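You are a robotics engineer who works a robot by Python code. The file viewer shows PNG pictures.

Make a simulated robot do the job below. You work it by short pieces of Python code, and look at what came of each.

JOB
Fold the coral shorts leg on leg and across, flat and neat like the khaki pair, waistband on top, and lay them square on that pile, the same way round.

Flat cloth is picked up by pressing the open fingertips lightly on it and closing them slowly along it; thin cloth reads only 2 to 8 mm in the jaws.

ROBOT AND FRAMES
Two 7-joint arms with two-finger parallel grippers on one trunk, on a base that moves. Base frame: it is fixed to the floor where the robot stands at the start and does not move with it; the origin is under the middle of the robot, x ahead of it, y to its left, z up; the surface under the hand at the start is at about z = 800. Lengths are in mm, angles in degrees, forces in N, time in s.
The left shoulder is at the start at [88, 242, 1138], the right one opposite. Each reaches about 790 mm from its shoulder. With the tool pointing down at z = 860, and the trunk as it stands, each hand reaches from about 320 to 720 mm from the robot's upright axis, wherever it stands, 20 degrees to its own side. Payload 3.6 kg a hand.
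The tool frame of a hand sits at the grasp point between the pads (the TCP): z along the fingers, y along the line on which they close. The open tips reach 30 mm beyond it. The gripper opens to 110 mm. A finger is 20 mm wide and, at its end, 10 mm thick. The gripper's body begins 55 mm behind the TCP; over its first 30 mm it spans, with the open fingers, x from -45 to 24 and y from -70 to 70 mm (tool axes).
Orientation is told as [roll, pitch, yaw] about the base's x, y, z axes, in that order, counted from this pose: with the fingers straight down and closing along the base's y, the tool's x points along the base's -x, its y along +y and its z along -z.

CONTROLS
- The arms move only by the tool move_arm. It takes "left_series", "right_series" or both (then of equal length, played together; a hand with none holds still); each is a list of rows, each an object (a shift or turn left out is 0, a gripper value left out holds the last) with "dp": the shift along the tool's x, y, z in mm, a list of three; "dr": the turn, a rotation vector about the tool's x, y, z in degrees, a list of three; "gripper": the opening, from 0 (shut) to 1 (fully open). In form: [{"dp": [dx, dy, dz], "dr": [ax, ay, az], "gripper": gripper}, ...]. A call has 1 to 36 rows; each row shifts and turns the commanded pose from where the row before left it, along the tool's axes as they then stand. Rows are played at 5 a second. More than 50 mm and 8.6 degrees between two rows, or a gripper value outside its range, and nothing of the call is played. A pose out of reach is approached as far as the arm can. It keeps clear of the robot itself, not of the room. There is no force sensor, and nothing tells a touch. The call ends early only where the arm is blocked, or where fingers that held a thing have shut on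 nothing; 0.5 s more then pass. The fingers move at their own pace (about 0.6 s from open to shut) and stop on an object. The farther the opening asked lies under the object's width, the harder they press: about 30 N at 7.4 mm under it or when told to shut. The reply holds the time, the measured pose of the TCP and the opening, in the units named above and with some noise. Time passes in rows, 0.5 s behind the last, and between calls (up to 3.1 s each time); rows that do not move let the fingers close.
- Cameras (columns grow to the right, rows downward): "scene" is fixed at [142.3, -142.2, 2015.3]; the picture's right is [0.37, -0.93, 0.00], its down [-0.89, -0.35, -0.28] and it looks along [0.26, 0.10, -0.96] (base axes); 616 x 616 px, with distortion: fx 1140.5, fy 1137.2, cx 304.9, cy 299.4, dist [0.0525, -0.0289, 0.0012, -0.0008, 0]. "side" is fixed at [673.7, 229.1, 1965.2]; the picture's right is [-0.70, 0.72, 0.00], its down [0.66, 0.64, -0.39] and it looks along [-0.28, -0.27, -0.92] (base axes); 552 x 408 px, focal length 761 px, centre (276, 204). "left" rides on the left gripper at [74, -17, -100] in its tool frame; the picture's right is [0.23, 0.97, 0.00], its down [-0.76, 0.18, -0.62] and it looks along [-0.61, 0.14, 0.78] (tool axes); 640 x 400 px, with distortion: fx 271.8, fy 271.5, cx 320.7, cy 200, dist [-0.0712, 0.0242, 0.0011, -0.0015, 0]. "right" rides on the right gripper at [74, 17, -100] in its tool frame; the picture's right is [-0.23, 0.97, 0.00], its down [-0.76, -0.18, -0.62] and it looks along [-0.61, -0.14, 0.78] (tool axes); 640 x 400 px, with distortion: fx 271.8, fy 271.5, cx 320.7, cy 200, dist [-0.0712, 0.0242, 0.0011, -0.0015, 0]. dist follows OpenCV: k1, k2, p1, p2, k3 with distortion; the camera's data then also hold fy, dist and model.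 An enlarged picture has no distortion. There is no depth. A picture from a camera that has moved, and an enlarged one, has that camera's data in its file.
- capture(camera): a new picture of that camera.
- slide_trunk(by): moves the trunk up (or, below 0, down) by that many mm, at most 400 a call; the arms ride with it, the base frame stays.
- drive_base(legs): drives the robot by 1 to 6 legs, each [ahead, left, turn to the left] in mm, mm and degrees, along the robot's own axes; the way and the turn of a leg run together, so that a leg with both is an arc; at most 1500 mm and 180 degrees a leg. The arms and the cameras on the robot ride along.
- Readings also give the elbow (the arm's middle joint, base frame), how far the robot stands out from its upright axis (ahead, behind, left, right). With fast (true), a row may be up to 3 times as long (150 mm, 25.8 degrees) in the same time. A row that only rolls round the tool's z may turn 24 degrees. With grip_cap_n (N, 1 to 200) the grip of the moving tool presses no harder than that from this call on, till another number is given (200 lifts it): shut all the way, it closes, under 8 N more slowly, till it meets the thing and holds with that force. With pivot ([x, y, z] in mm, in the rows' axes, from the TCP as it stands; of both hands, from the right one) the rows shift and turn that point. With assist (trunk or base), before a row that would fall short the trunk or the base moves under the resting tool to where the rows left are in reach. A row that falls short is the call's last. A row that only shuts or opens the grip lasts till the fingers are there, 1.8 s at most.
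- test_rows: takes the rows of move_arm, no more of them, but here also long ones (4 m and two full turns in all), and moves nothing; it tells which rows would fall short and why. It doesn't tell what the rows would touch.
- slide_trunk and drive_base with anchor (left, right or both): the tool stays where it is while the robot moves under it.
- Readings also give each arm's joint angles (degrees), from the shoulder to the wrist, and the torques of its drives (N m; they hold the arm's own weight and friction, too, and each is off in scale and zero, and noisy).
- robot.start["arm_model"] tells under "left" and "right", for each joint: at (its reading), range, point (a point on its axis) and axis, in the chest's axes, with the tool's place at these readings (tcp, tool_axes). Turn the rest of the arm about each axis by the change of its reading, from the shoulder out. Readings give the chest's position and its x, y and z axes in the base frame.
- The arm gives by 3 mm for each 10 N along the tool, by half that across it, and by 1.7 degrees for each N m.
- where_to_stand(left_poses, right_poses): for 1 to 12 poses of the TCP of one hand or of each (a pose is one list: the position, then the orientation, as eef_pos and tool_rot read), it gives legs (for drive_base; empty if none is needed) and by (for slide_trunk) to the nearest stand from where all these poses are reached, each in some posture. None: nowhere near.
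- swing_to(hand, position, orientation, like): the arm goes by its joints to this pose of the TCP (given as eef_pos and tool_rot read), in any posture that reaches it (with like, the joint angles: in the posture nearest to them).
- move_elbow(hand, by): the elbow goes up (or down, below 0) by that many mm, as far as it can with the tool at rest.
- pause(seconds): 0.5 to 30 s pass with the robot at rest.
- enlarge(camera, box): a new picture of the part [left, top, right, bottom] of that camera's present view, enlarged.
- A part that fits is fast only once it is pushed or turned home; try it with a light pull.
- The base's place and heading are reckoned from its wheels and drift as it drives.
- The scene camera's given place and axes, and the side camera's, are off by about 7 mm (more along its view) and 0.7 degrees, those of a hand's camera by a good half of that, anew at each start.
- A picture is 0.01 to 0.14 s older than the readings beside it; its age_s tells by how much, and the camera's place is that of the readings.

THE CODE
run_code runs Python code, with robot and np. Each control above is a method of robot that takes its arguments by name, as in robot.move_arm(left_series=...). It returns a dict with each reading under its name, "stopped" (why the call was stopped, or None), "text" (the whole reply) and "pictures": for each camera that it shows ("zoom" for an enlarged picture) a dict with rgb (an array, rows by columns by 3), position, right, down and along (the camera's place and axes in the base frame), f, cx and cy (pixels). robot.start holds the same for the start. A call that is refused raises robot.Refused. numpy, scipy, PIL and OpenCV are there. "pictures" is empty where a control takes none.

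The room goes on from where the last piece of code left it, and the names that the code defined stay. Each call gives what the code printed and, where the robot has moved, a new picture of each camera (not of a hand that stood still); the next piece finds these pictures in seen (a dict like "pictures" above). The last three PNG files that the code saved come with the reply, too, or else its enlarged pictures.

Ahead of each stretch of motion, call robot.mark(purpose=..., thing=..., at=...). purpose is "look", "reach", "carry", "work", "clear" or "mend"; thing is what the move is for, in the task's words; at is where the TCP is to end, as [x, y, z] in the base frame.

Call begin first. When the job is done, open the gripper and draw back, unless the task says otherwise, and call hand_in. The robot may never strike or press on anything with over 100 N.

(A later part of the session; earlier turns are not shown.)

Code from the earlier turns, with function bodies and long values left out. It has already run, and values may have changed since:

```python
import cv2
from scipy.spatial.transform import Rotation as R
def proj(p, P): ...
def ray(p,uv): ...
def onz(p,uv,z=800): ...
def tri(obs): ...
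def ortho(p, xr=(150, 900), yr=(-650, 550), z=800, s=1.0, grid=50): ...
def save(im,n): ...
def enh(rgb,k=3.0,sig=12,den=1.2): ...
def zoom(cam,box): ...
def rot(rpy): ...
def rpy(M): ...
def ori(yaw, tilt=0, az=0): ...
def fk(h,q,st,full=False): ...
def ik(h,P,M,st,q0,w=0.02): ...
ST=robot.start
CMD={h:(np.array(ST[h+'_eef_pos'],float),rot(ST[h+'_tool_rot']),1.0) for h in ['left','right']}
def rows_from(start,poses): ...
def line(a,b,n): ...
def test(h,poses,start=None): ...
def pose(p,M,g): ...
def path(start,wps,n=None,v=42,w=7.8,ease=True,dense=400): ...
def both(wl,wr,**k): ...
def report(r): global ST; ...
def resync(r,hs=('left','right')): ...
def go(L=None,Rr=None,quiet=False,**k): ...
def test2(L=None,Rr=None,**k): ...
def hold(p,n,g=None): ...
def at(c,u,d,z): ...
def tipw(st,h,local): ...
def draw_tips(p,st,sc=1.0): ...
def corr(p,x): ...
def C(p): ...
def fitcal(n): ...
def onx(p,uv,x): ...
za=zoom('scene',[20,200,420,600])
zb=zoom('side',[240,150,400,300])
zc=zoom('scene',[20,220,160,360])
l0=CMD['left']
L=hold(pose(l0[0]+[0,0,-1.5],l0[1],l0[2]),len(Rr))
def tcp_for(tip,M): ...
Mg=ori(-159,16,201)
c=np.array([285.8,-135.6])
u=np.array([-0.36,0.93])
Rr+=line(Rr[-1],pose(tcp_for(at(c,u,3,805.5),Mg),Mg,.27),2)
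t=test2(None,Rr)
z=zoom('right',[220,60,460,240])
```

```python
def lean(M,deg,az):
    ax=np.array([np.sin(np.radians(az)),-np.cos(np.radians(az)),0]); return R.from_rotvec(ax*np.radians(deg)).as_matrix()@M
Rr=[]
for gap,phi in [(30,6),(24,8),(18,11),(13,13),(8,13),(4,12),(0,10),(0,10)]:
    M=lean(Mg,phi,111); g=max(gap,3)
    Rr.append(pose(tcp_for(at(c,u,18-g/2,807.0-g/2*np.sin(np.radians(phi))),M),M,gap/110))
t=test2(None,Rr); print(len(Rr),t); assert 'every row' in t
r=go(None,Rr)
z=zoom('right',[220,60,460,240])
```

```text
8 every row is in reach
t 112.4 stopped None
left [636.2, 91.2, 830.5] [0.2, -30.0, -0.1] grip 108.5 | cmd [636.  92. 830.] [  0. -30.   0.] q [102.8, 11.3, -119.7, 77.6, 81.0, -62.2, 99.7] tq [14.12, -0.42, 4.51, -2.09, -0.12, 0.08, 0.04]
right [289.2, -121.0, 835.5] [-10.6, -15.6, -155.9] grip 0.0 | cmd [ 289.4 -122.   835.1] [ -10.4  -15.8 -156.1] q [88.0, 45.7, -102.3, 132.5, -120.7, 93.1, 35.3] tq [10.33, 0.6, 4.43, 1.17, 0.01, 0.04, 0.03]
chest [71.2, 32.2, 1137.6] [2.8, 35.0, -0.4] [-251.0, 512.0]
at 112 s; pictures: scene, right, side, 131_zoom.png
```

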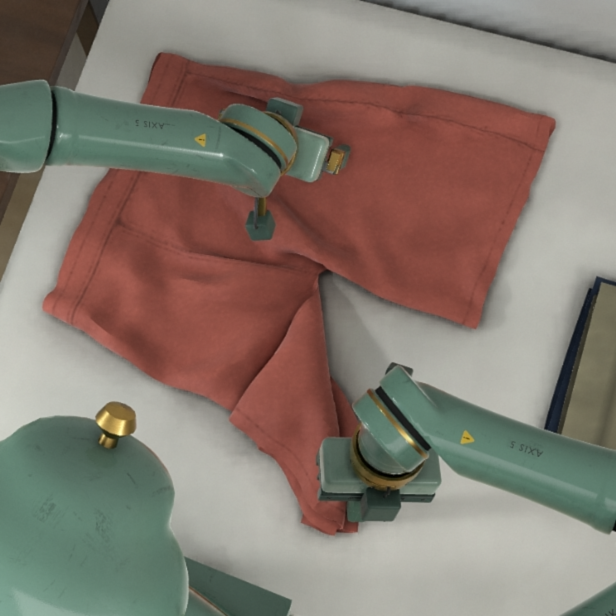

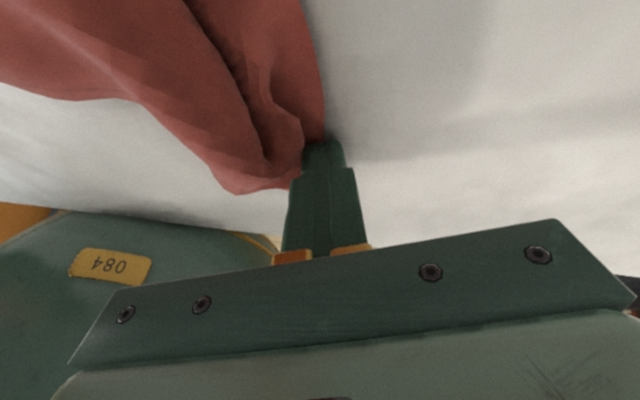

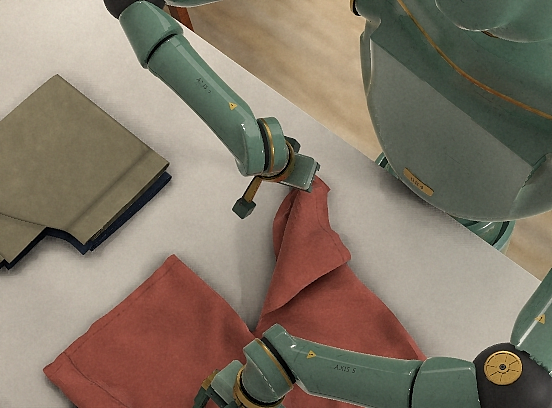

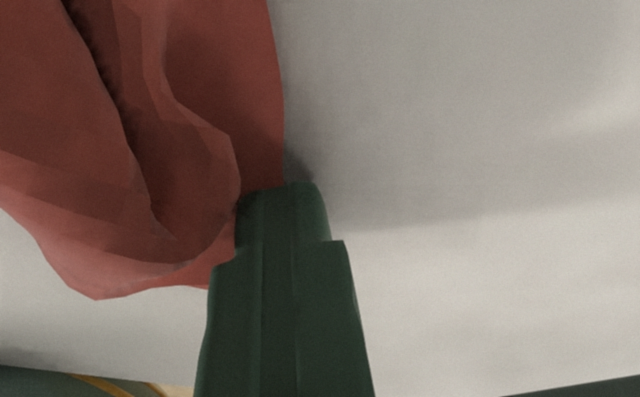

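```python
print(onz(z,[(283,183),(285,100),(268,0)],803).round(1))
Mn=ori(-72)
r0=CMD['right']
Rr=path(r0,[pose(r0[0]+[4,-6,22],lean(ori(-150,14,201),5,111),0.1),pose([302,-122,872],Mn,0.33)],v=20)
t=test2(None,Rr); print(len(Rr),t); assert 'every row' in t
robot.mark(purpose='mend',thing='coral shorts: outer hem corner of the near leg',at=[297,-115,833])
r=go(None,Rr)
z=zoom('right',[180,0,480,220])
save(ortho(z,xr=(220,400),yr=(-200,-20),z=803,s=4,grid=10),'a.png'); save(z['rgb'],'b.png')
```

```text
[[ 289.8 -118.9  803. ]
 [ 313.4 -115.6  803. ]
 [ 333.7 -109.1  803. ]]
12 every row is in reach
t 115.2 stopped None
left [636.2, 91.2, 830.5] [0.2, -30.0, -0.1] grip 108.5 | cmd [636.  92. 830.] [  0. -30.   0.] q [102.7, 11.3, -119.7, 77.5, 81.0, -62.2, 99.7] tq [14.54, -0.18, 4.53, -1.74, -0.02, -0.04, 0.11]
right [302.6, -121.1, 871.5] [0.0, -0.1, -72.1] grip 36.0 | cmd [ 302. -122.  872.] [  0.   0. -72.] q [107.9, 40.4, -115.8, 144.0, -130.3, 87.4, -29.2] tq [10.26, -0.74, 4.91, 0.47, -0.2, -0.04, 0.03]
chest [71.2, 32.2, 1137.8] [2.8, 34.9, -0.4] [-251.0, 512.0]
at 115 s; pictures: scene, right, side, a.png, b.png
```

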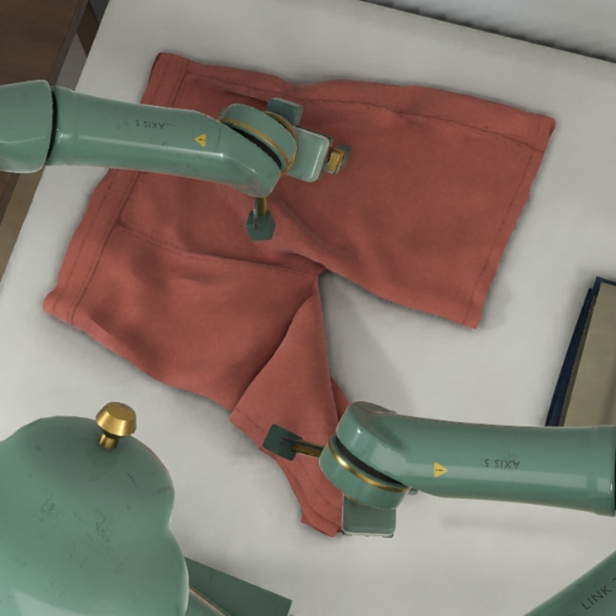

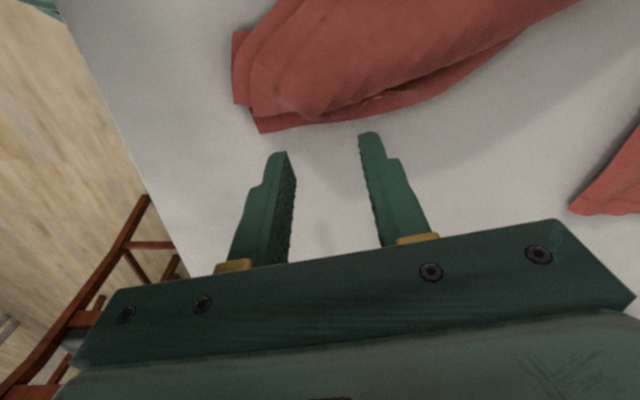

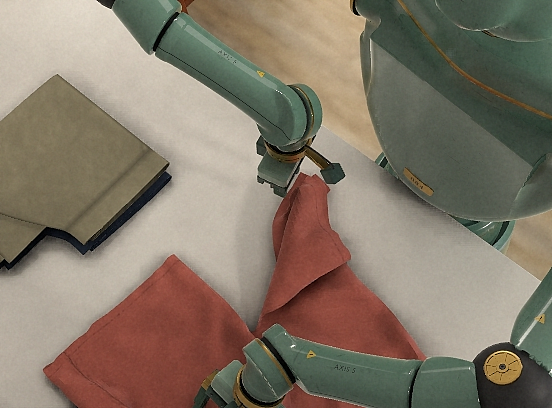

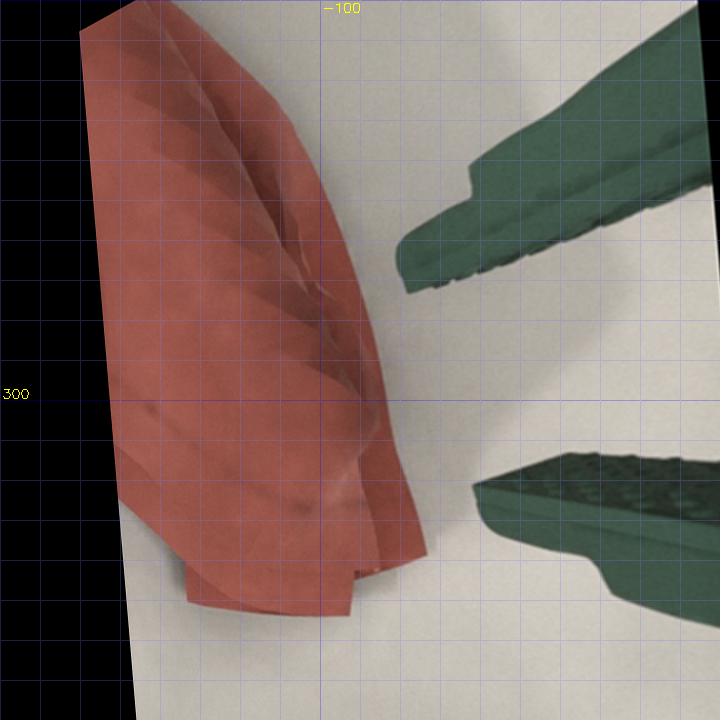

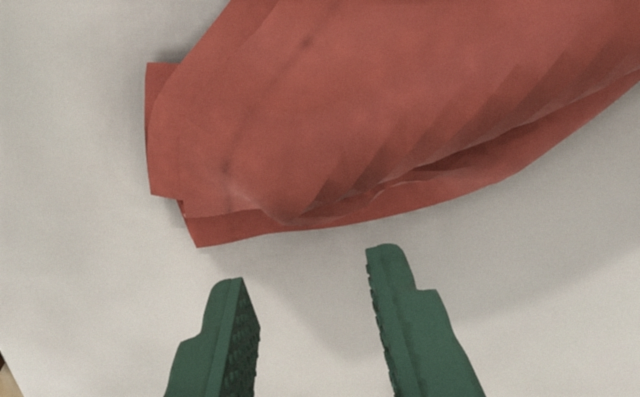

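```python
Mn=ori(-76)
Rr=path(CMD['right'],[pose([294,-119,846],Mn,.33),pose([292,-114,838],Mn,.33)],v=16)
Rr+=line(Rr[-1],pose([292,-114,831.5],Mn,.33),2)
Rr+=[pose([292,-114,831.5],Mn,g) for g in (0.33,0.27,0.21,0.15,0.09,0.03,0,0)]
t=test2(None,Rr); print(len(Rr),t); assert 'every row' in t
r=go(None,Rr)
z=zoom('right',[220,60,460,240])
```

```text
13 every row is in reach
t 122.9 stopped None
left [636.1, 91.2, 830.5] [0.2, -30.0, -0.1] grip 108.4 | cmd [636.  92. 830.] [  0. -30.   0.] q [102.7, 11.2, -119.7, 77.5, 81.0, -62.1, 99.7] tq [14.59, -0.15, 4.43, -1.77, 0.03, -0.05, 0.07]
right [291.1, -113.0, 834.8] [-0.1, 0.4, -75.8] grip 3.9 | cmd [ 292.  -114.   831.5] [  0.   0. -76.] q [101.1, 37.7, -118.5, 142.5, -138.5, 86.4, -21.3] tq [8.55, -0.34, 1.9, -0.26, -0.37, 0.05, 0.03]
chest [70.7, 32.4, 1137.9] [2.8, 34.9, -0.4] [-251.0, 512.0]
at 123 s; pictures: scene, right, side, 139_zoom.png
```

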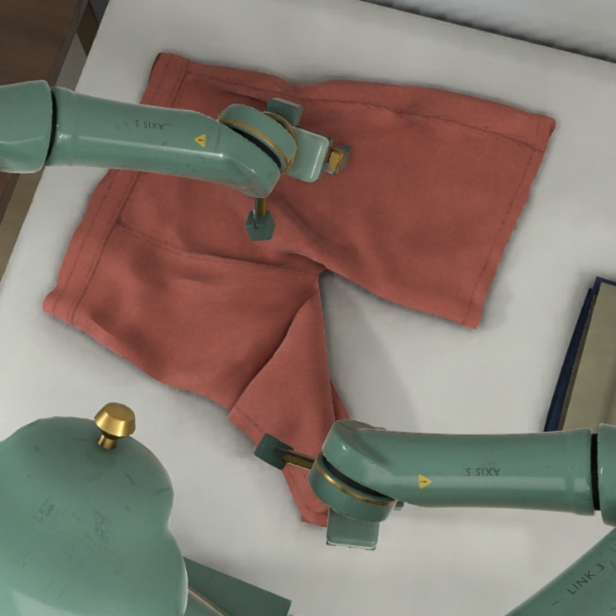

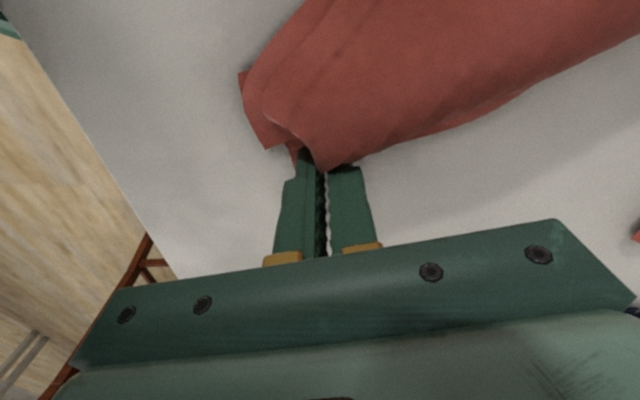

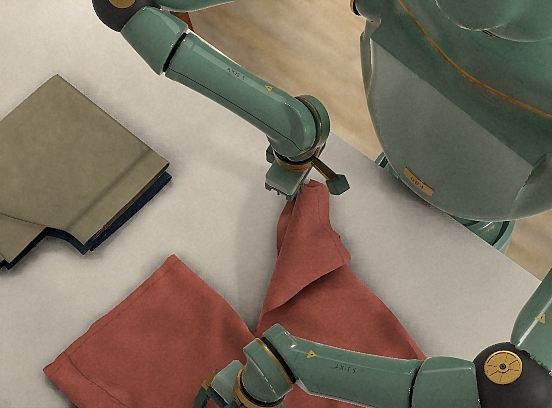

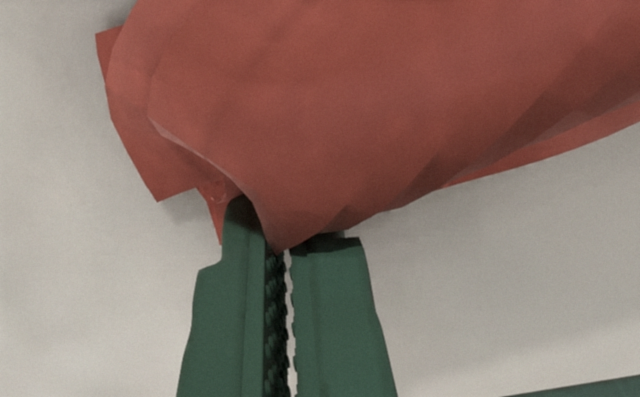

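```python
Rr=path(CMD['right'],[pose([288,-120,860],ori(-70,10,180),0),pose([268,-140,925],ori(-52,24,180),0)],v=20)
t=test2(None,Rr); print(len(Rr),t); assert 'every row' in t
robot.mark(purpose='work',thing='coral shorts: untwist the near leg',at=[230,-140,1000])
r=go(None,Rr)
z=zoom('right',[180,0,480,220])
```

```text
6 every row is in reach
t 124.5 stopped None
left [636.0, 90.5, 830.5] [0.1, -29.8, -0.1] grip 108.4 | cmd [636.  92. 830.] [  0. -30.   0.] q [102.8, 11.2, -119.6, 77.6, 81.2, -62.2, 99.8] tq [14.73, 0.75, 4.0, -2.84, -0.29, -0.16, 0.03]
right [268.9, -138.8, 925.3] [-18.9, 14.7, -54.4] grip 2.8 | cmd [ 268. -140.  925.] [-19.3  14.5 -54.5] q [112.7, 46.8, -110.6, 138.7, -96.7, 91.5, -70.4] tq [10.14, -0.68, 4.63, 0.6, 1.11, 0.83, -0.12]
chest [71.4, 32.3, 1137.8] [2.8, 34.9, -0.4] [-251.0, 512.0]
at 125 s; pictures: scene, right, side, 143_zoom.png
```

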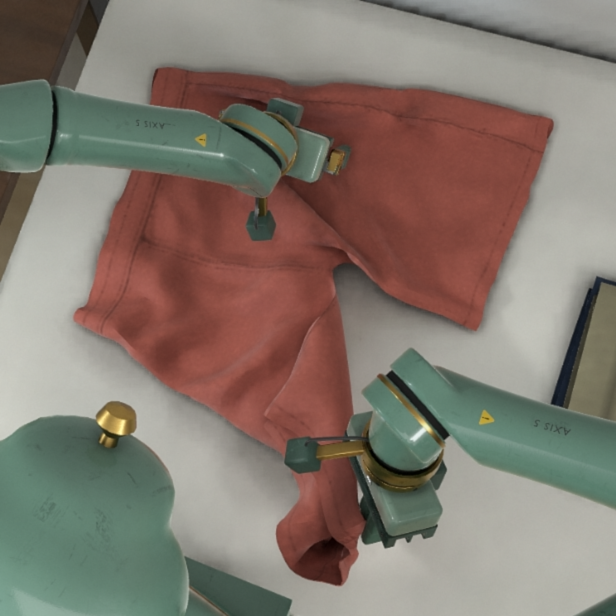

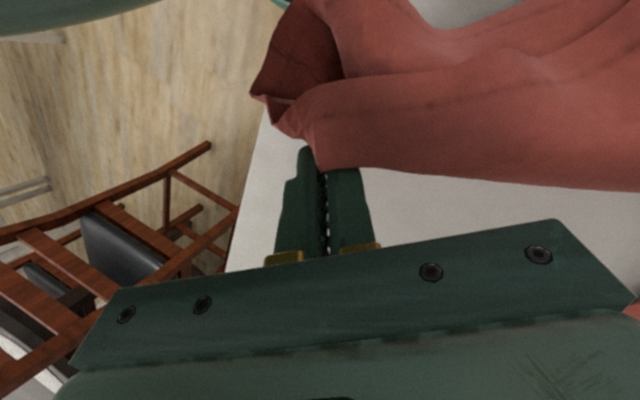

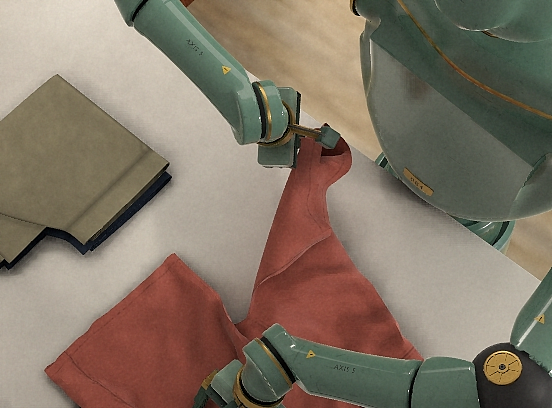

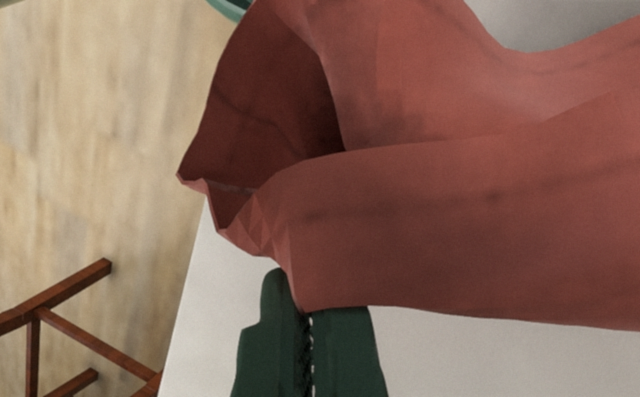

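```python
S9=dict(seen)
za=zoom('scene',[200,330,470,600]); zb=zoom('side',[230,110,420,330]); zc=zoom('right',[240,0,640,250])
save(cv2.resize(enh(za['rgb'],k=1.2,sig=10,den=0.6),None,fx=1.5,fy=1.5),'a.png');save(cv2.resize(enh(zb['rgb'],k=1.2,sig=10,den=0.8),None,fx=2,fy=2),'b.png');save(cv2.resize(enh(zc['rgb'],k=1.5,sig=10,den=0.8),None,fx=1.5,fy=1.5),'c.png')
```

```text
at 125 s; pictures: a.png, b.png, c.png
```

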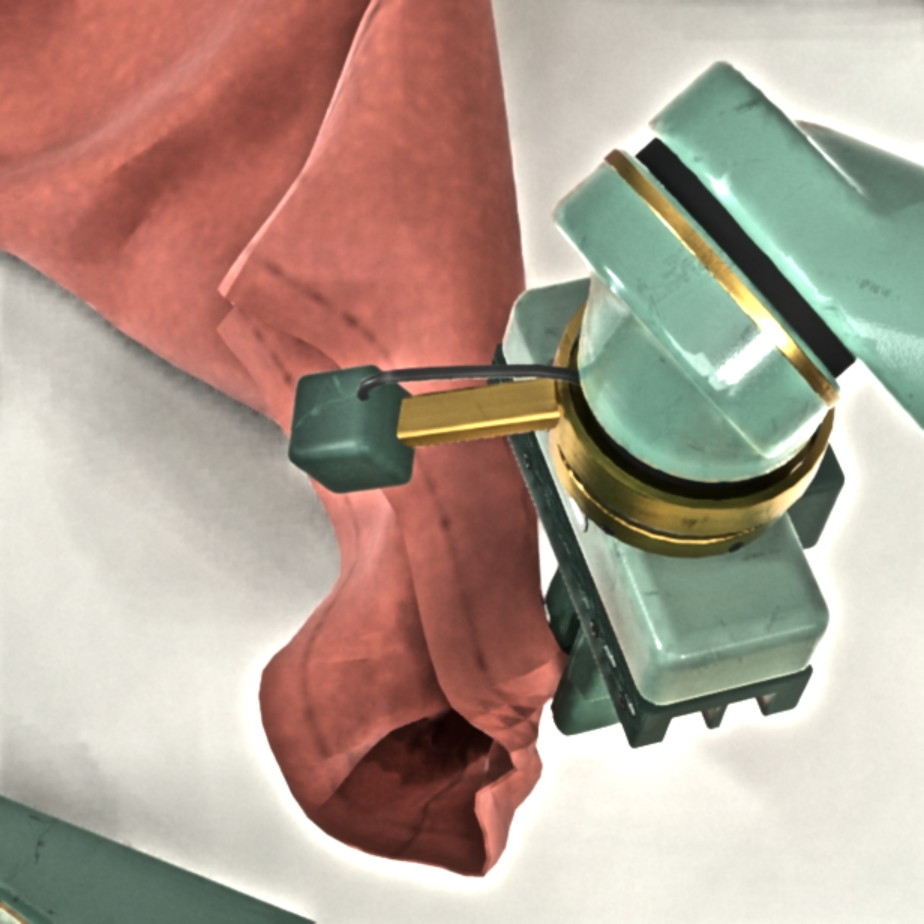

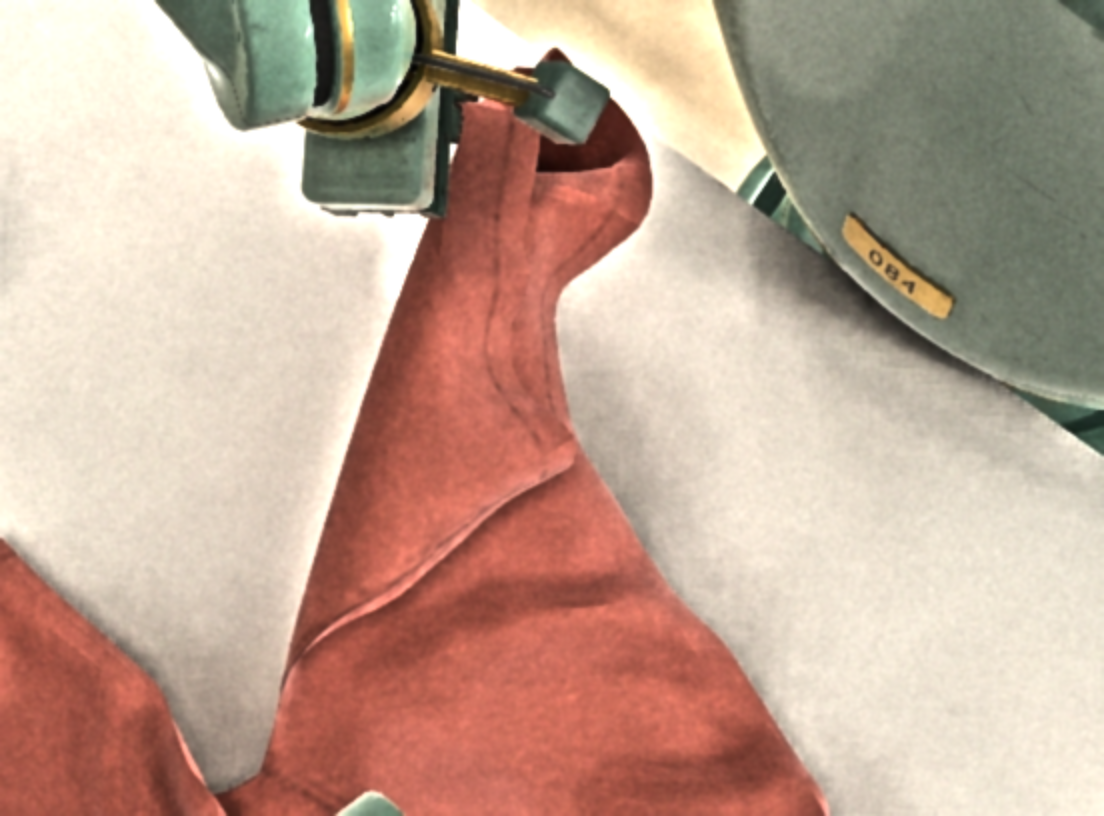

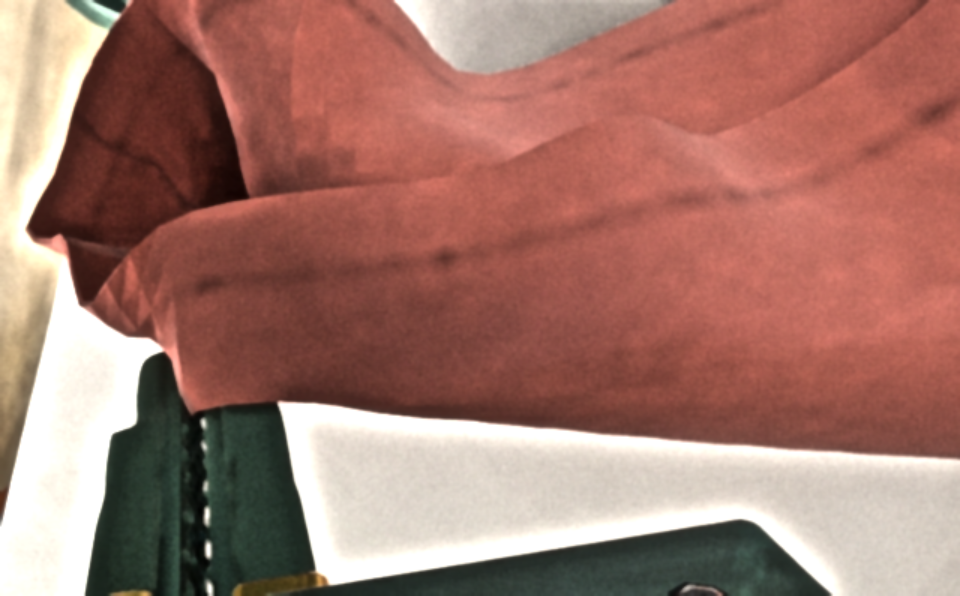

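```python
def tp(tip,M,g): return pose(tcp_for(tip,M),M,g)
wr=[tp([300,-122,950],ori(-62,18,180),0),tp([400,-65,1035],ori(-90,4,180),0),tp([500,25,1060],ori(-130),0),tp([600,5,1040],ori(-170),0)]
Rr=path(CMD['right'],wr,n=24)
wl=[pose([628,95,870],ori(0,28,0),1.0),pose([560,220,930],ori(-30,12,0),.7),pose([500,300,950],ori(-60),.45)]
L=hold(CMD['left'],1)+path(CMD['left'],wl,n=13); L+=hold(L[-1],len(Rr)-len(L))
t=test2(L,Rr); print(len(Rr),t); assert 'every row' in t
r=go(L,Rr)
```

```text
24 every row is in reach
t 130.8 stopped None
left [500.8, 300.0, 948.8] [0.1, -0.2, -60.3] grip 48.9 | cmd [500. 300. 950.] [  0.   0. -60.] q [121.1, 51.8, -115.2, 105.9, 127.0, -92.8, 18.2] tq [13.48, -2.59, 6.94, -1.74, 0.09, -0.12, 0.04]
right [599.7, 6.3, 1069.5] [0.0, -0.1, -169.8] grip 2.5 | cmd [ 600.    5. 1070.] [   0.    0. -170.] q [123.2, 0.3, -108.3, 50.5, -97.7, 110.7, 0.4] tq [18.72, 2.4, 5.11, -3.51, -0.18, -0.05, 0.0]
chest [71.7, 32.5, 1137.9] [2.8, 34.9, -0.4] [-251.0, 512.0]
at 131 s; pictures: scene, right, left, side
```

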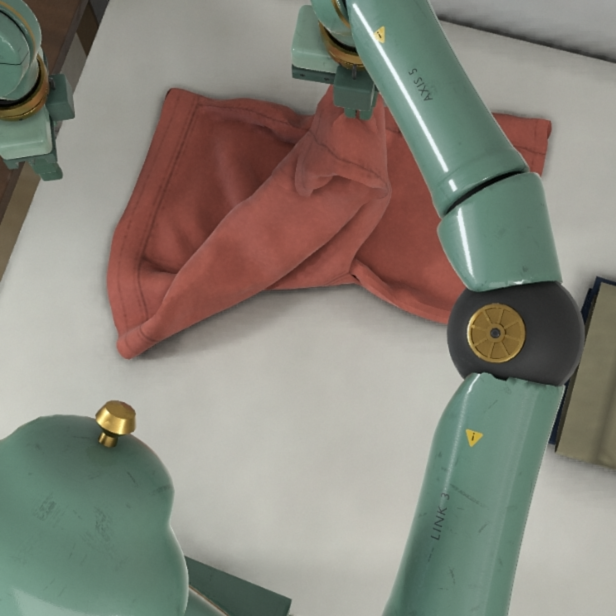

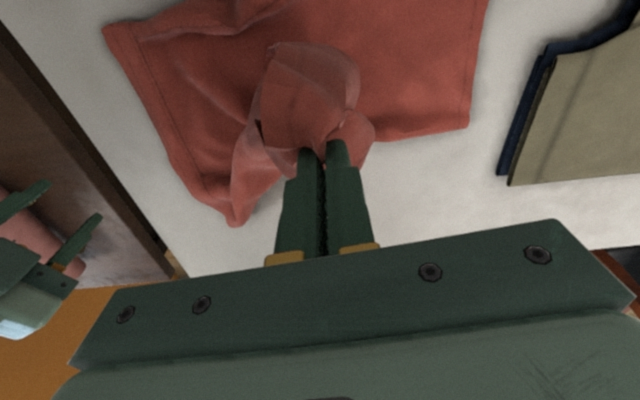

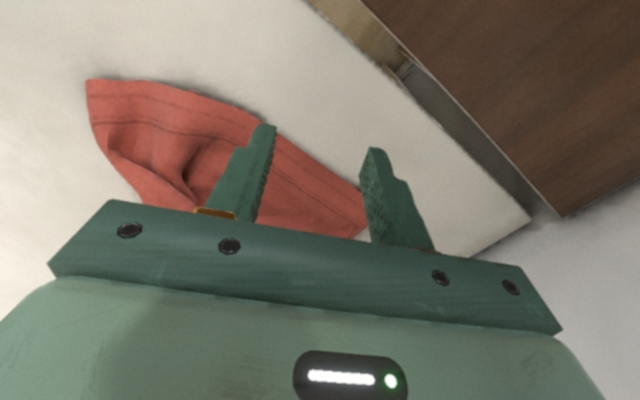

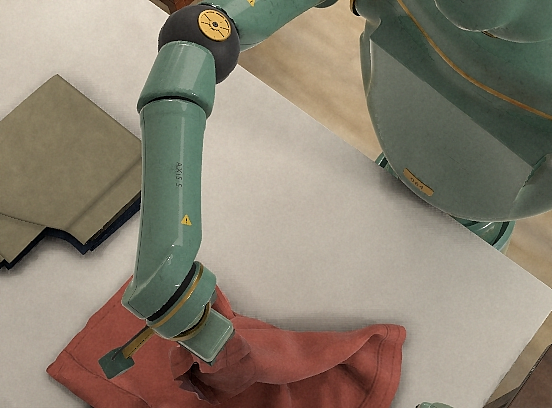

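```python
S10=dict(seen)
za=zoom('scene',[90,60,430,400]); zb=zoom('side',[150,290,420,408]); zc=zoom('right',[180,20,440,230])
save(cv2.resize(enh(za['rgb'],k=1.5,sig=10,den=0.6),None,fx=1.7,fy=1.7),'a.png');save(cv2.resize(enh(zb['rgb'],k=1.2,sig=10,den=0.8),None,fx=2,fy=2),'b.png');save(cv2.resize(enh(zc['rgb'],k=1.5,sig=10,den=0.8),None,fx=1.5,fy=1.5),'c.png')
```

```text
at 131 s; pictures: a.png, b.png, c.png
```

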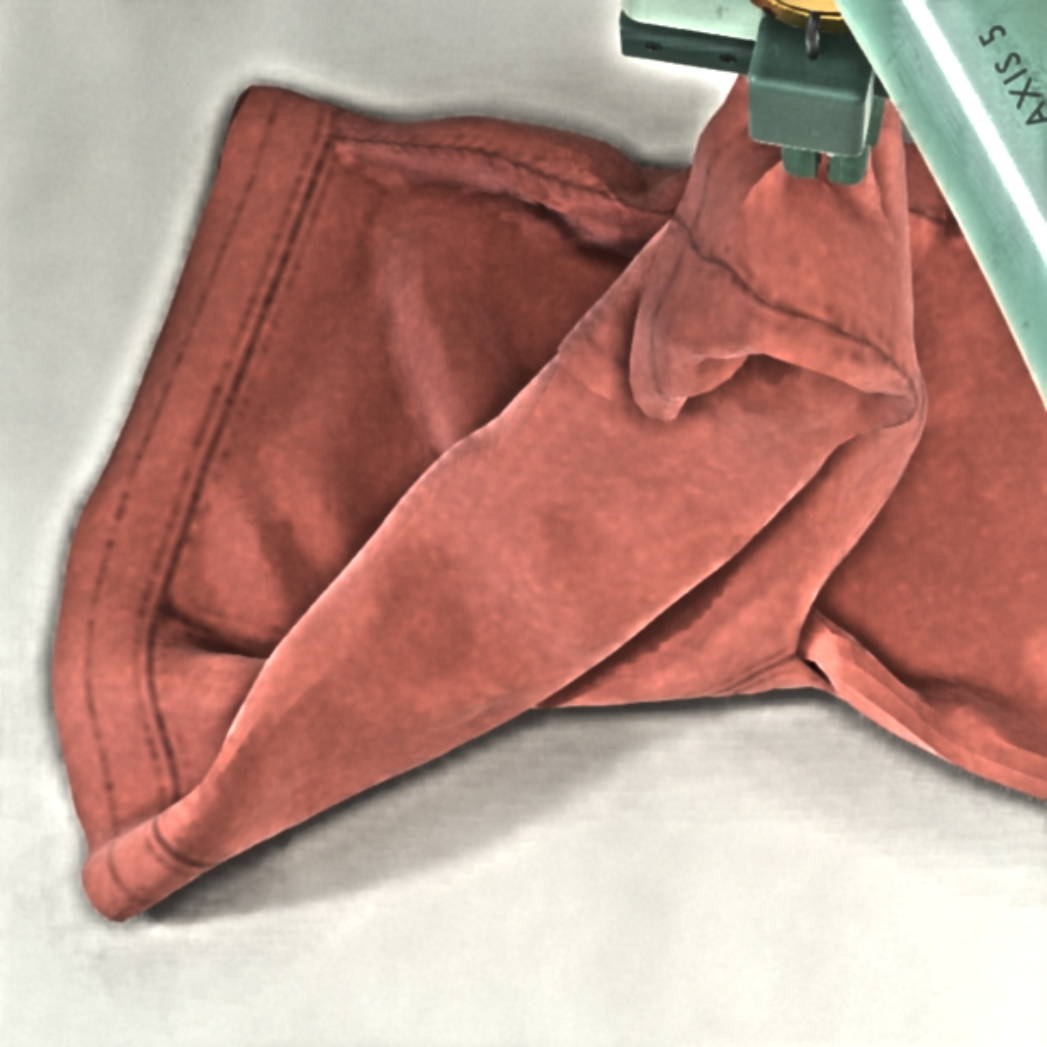

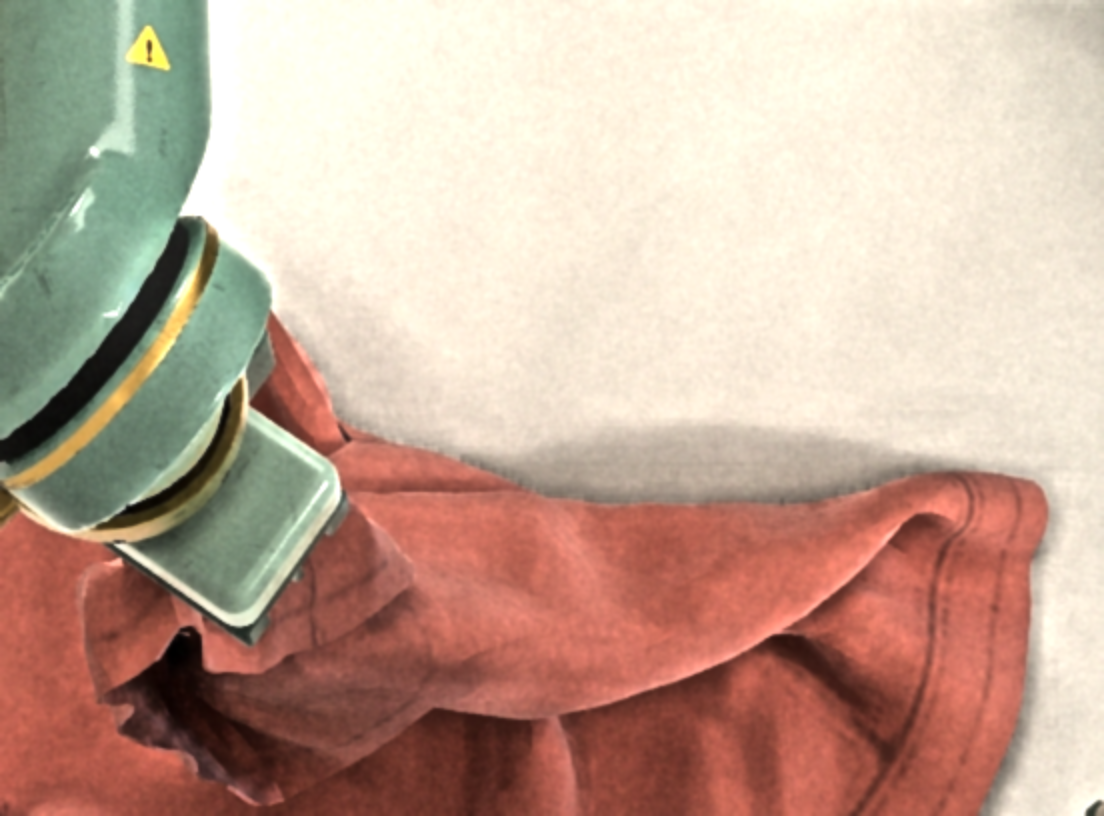

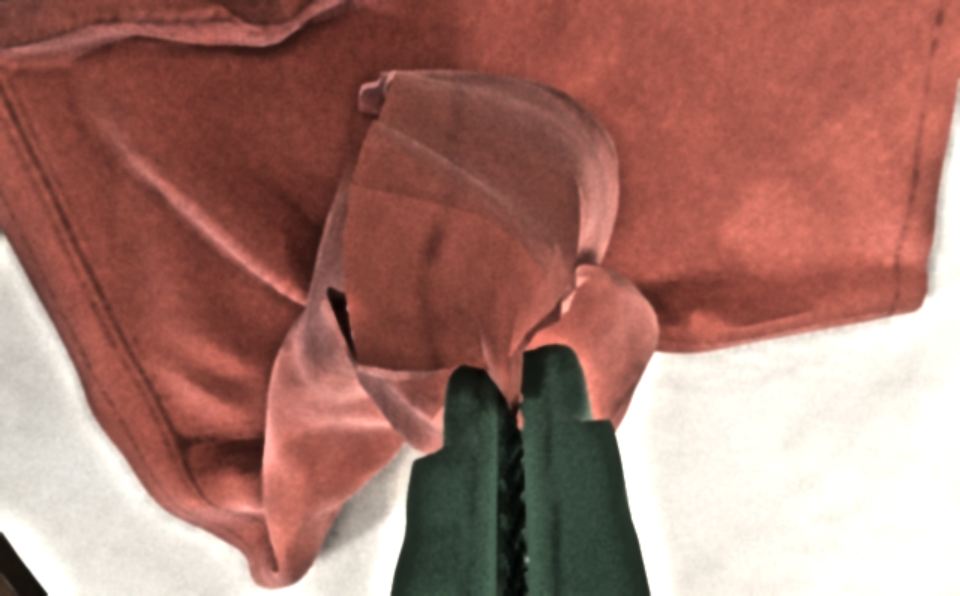

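```python
wr=[tp([585,-100,1030],ori(-210),0),tp([500,-165,1010],ori(-240),0),tp([420,-185,975],ori(-262),0)]
Rr=path(CMD['right'],wr,n=16)
t=test2(None,Rr); print(len(Rr),t); assert 'every row' in t
r=go(None,Rr)
```

```text
16 every row is in reach
t 134.5 stopped None
left [500.7, 299.9, 949.0] [0.0, -0.2, -60.3] grip 48.9 | cmd [500. 300. 950.] [  0.   0. -60.] q [121.7, 51.9, -115.1, 106.2, 127.4, -93.2, 18.5] tq [13.16, -3.03, 6.9, -2.0, -0.01, -0.02, 0.08]
right [419.6, -184.1, 1004.7] [0.0, 0.1, 98.2] grip 2.4 | cmd [ 420. -185. 1005.] [ 0.  0. 98.] q [126.1, 52.3, -106.0, 123.6, -107.6, 102.7, 118.0] tq [12.44, -2.55, 6.25, -2.43, 0.03, 0.18, -0.06]
chest [72.8, 32.2, 1135.1] [2.8, 34.9, -0.4] [-251.0, 512.0]
at 135 s; pictures: scene, right, side
```

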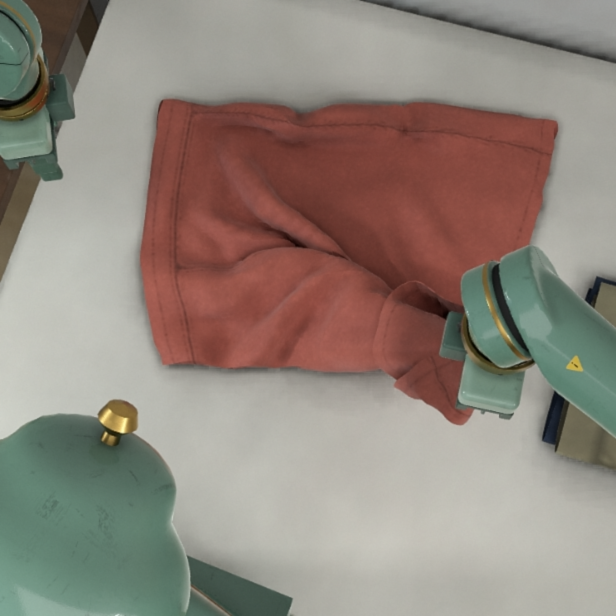

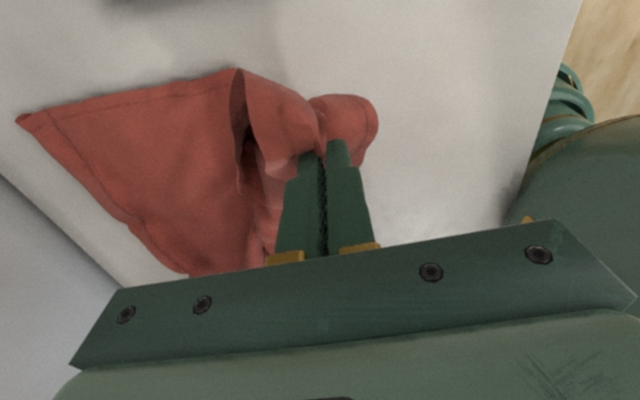

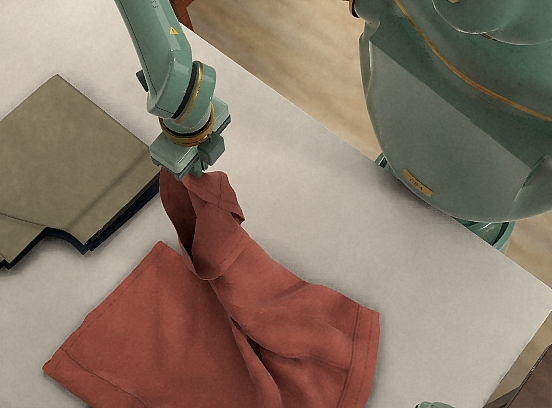

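```python
S11=dict(seen)
za=zoom('scene',[310,230,530,450]); zb=zoom('side',[120,150,330,330]); zc=zoom('right',[180,40,420,230])
save(cv2.resize(enh(za['rgb'],k=1.5,sig=10,den=0.6),None,fx=1.5,fy=1.5),'a.png');save(cv2.resize(enh(zb['rgb'],k=1.5,sig=10,den=0.8),None,fx=2,fy=2),'b.png');save(cv2.resize(enh(zc['rgb'],k=1.5,sig=10,den=0.8),None,fx=1.5,fy=1.5),'c.png')
```

```text
at 135 s; pictures: a.png, b.png, c.png
```

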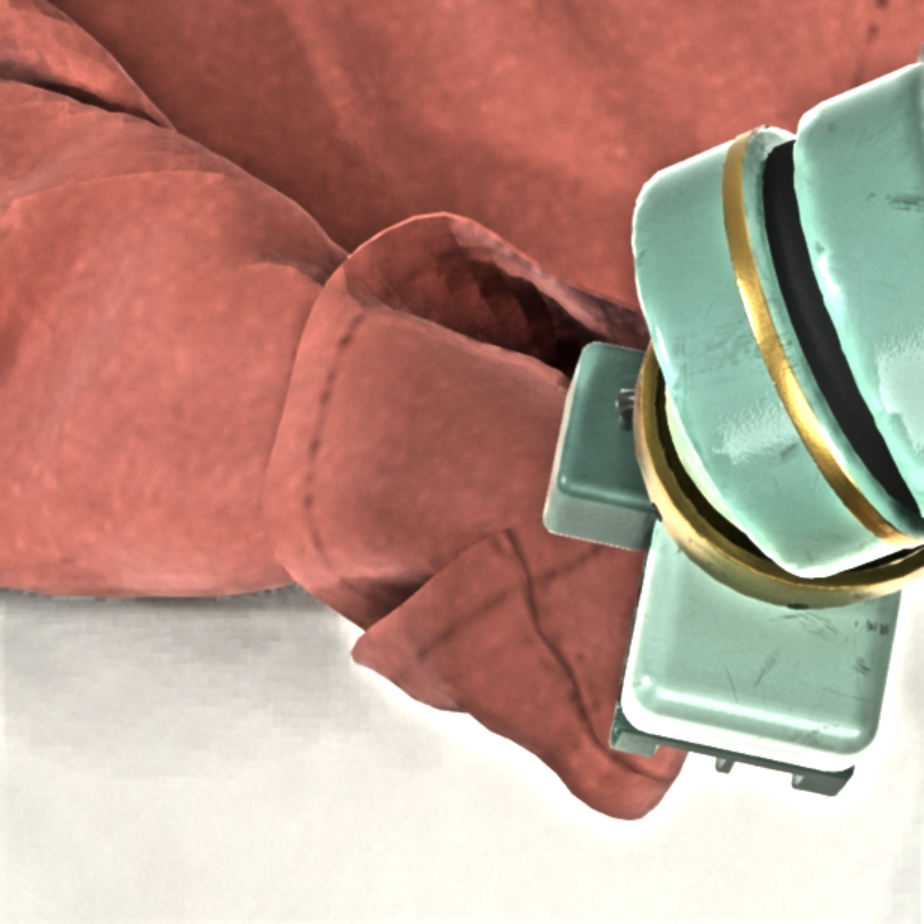

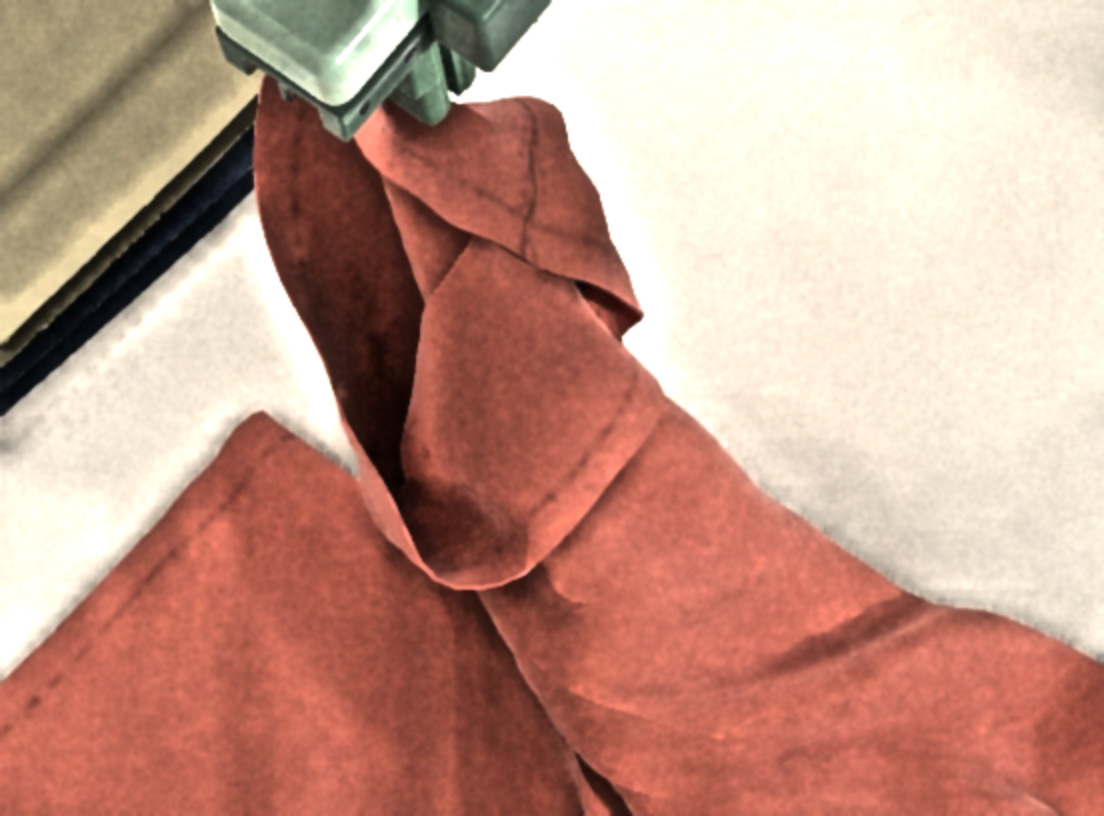

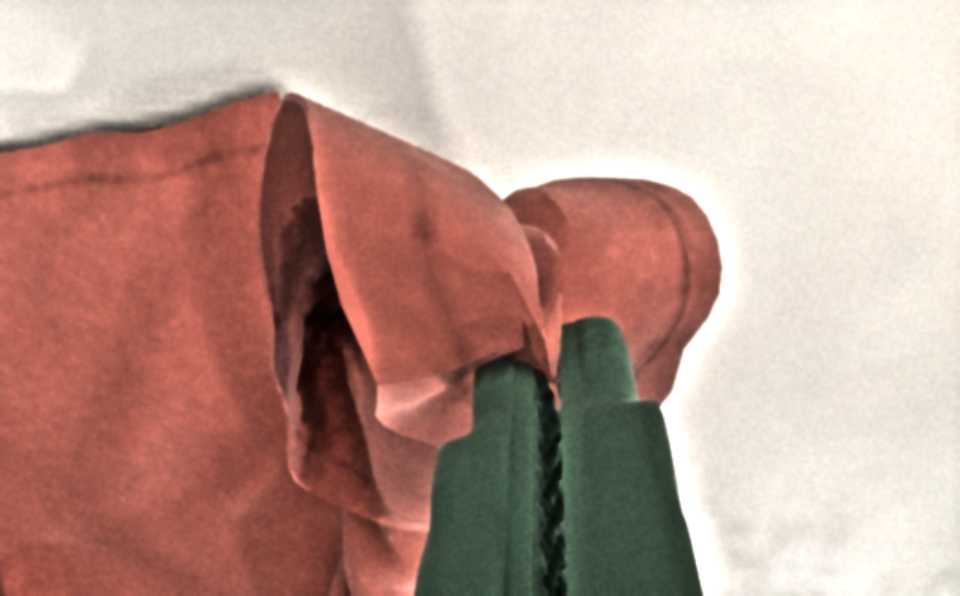

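```python
G=tipw(ST,'right',[0,0,25])
for z in range(820,980,20):
    p=onz(zc,(290/1.5,97/1.5),z)[0]; print(z,p.round(0),round(np.linalg.norm(p-G)),(proj(C(zb),p)[0]*2).round(0))
print('A inner',onz(zc,(275/1.5,92/1.5),805).round(0),onz(C(zb),(260/2,412/2),805).round(0))
print('cuff',tri([(C(za),(440/1.5,213/1.5)),(C(zb),(470/2,588/2))]))
print('seam',tri([(C(za),(508/1.5,532/1.5)),(C(zb),(523/2,258/2))]))
print('tip',tri([(C(za),(352/1.5,655/1.5)),(C(zb),(642/2,318/2))]))
z=zoom('scene',[110,60,590,460]); save(ortho(C(z),xr=(300,800),yr=(-300,330),z=806,s=1.8,grid=50),'a.png')
```

```text
820 [ 499. -205.  820.] 179 [271. 378.]
840 [ 493. -209.  840.] 160 [268. 339.]
860 [ 487. -213.  860.] 140 [266. 299.]
880 [ 481. -216.  880.] 121 [263. 258.]
900 [ 475. -220.  900.] 103 [261. 216.]
920 [ 469. -224.  920.] 87 [258. 173.]
940 [ 463. -228.  940.] 73 [255. 129.]
960 [ 457. -232.  960.] 63 [252.  83.]
A inner [[ 508. -204.  805.]] [[ 508. -204.  805.]]
cuff (array([512.7, -88.4, 869.8]), array([4.7, 4.7]))
seam (array([ 429.8, -135.6,  928.6]), array([1., 1.]))
tip (array([ 402.7, -110.6,  871. ]), array([1.3, 1.3]))
at 135 s; pictures: a.png
```

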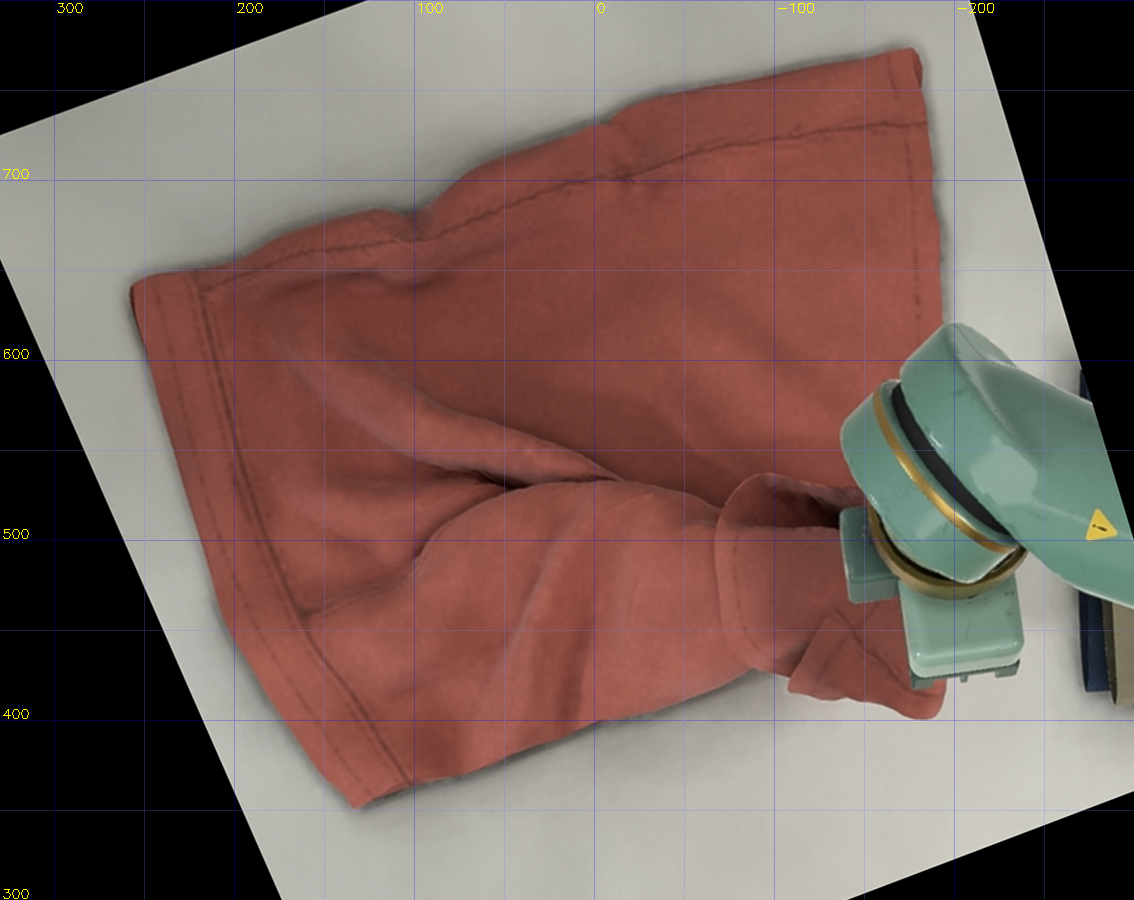

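```python
wr=[tp([360,-200,900],ori(-245,15,45),0),tp([322,-200,835],ori(-232,28,45),0)]
Rr=path(CMD['right'],wr,n=10)
e=Rr[-1]
Rr+=[pose(e[0],e[1],0.15),pose(e[0]+[-4,-4,0],e[1],0.3)]
Rr+=path(Rr[-1],[pose(e[0]+[-15,-30,35],ori(-228,20,45),0.35),pose([370,-300,980],ori(-180),0.4)],n=10)
t=test2(None,Rr); print(len(Rr),t); assert 'every row' in t
robot.mark(purpose='work',thing='coral shorts: lay the near leg down',at=[312,-210,861])
r=go(None,Rr)
z=zoom('scene',[90,60,590,560]); save(ortho(C(z),xr=(200,800),yr=(-300,330),z=806,s=1.8,grid=50),'a.png')
```

```text
22 right hand would fall short: row 6, 7, 8, 9, 10, 12 (row 6: joint 4 at its end (1 is at the shoulder); short by 22.0 mm and 5.0 degrees; another posture of the arm reaches the last pose; with assist the robot looks for a place from which the rows are in reach)
Traceback (most recent call last):
  File "code52", line 7, in <module>
    t=test2(None,Rr); print(len(Rr),t); assert 'every row' in t
                                               ^^^^^^^^^^^^^^^^
AssertionError
at 135 s; pictures: scene, side
```

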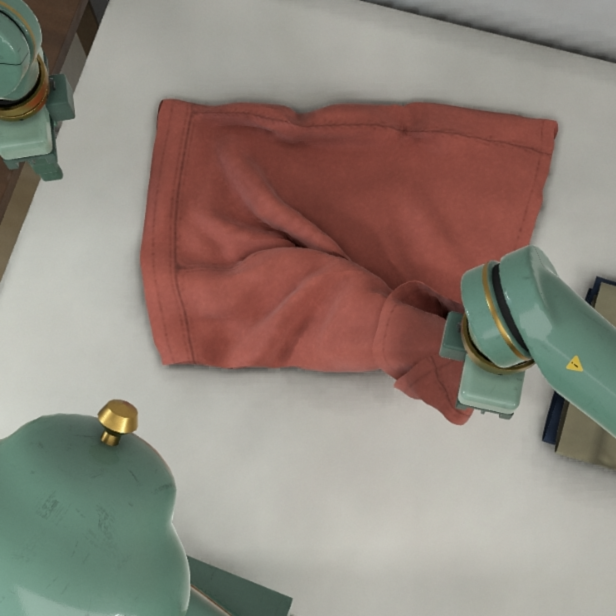

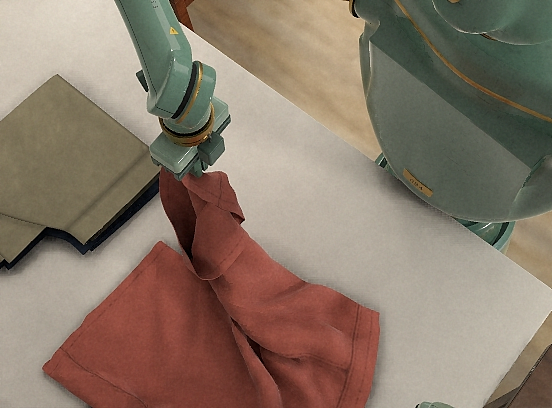

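```python
wr=[tp([365,-200,900],ori(-245,4,90),0),tp([325,-200,832],ori(-232,12,100),0)]
Rr=path(CMD['right'],wr,n=10)
e=Rr[-1]
Rr+=[pose(e[0],e[1],0.15),pose(e[0]+[0,-4,2],e[1],0.3)]
Rr+=path(Rr[-1],[pose(e[0]+[5,-35,35],ori(-228,8,100),0.35),pose([400,-320,990],ori(-170),0.4)],n=11)
t=test2(None,Rr); print(len(Rr),t); assert 'every row' in t
robot.mark(purpose='work',thing='coral shorts: lay the near leg down',at=[326,-206,861])
r=go(None,Rr)
z=zoom('scene',[90,60,590,560]); save(ortho(C(z),xr=(200,800),yr=(-300,330),z=806,s=1.8,grid=50),'a.png')
```

```text
23 every row is in reach
t 140.2 stopped None
left [500.5, 299.7, 949.2] [0.1, -0.2, -60.3] grip 48.9 | cmd [500. 300. 950.] [  0.   0. -60.] q [121.1, 51.7, -115.2, 105.9, 127.0, -92.8, 18.2] tq [12.71, -2.6, 6.81, -2.07, -0.04, -0.02, 0.03]
right [400.4, -319.6, 989.9] [0.1, 0.2, -169.6] grip 44.2 | cmd [ 400. -320.  990.] [   0.    0. -170.] q [134.1, 76.1, -117.3, 124.4, -116.4, 108.9, 0.7] tq [8.56, -4.97, 6.2, -2.02, 0.01, 0.06, -0.01]
chest [71.6, 32.1, 1137.9] [2.8, 34.9, -0.4] [-251.0, 512.0]
at 140 s; pictures: scene, right, side, a.png
```

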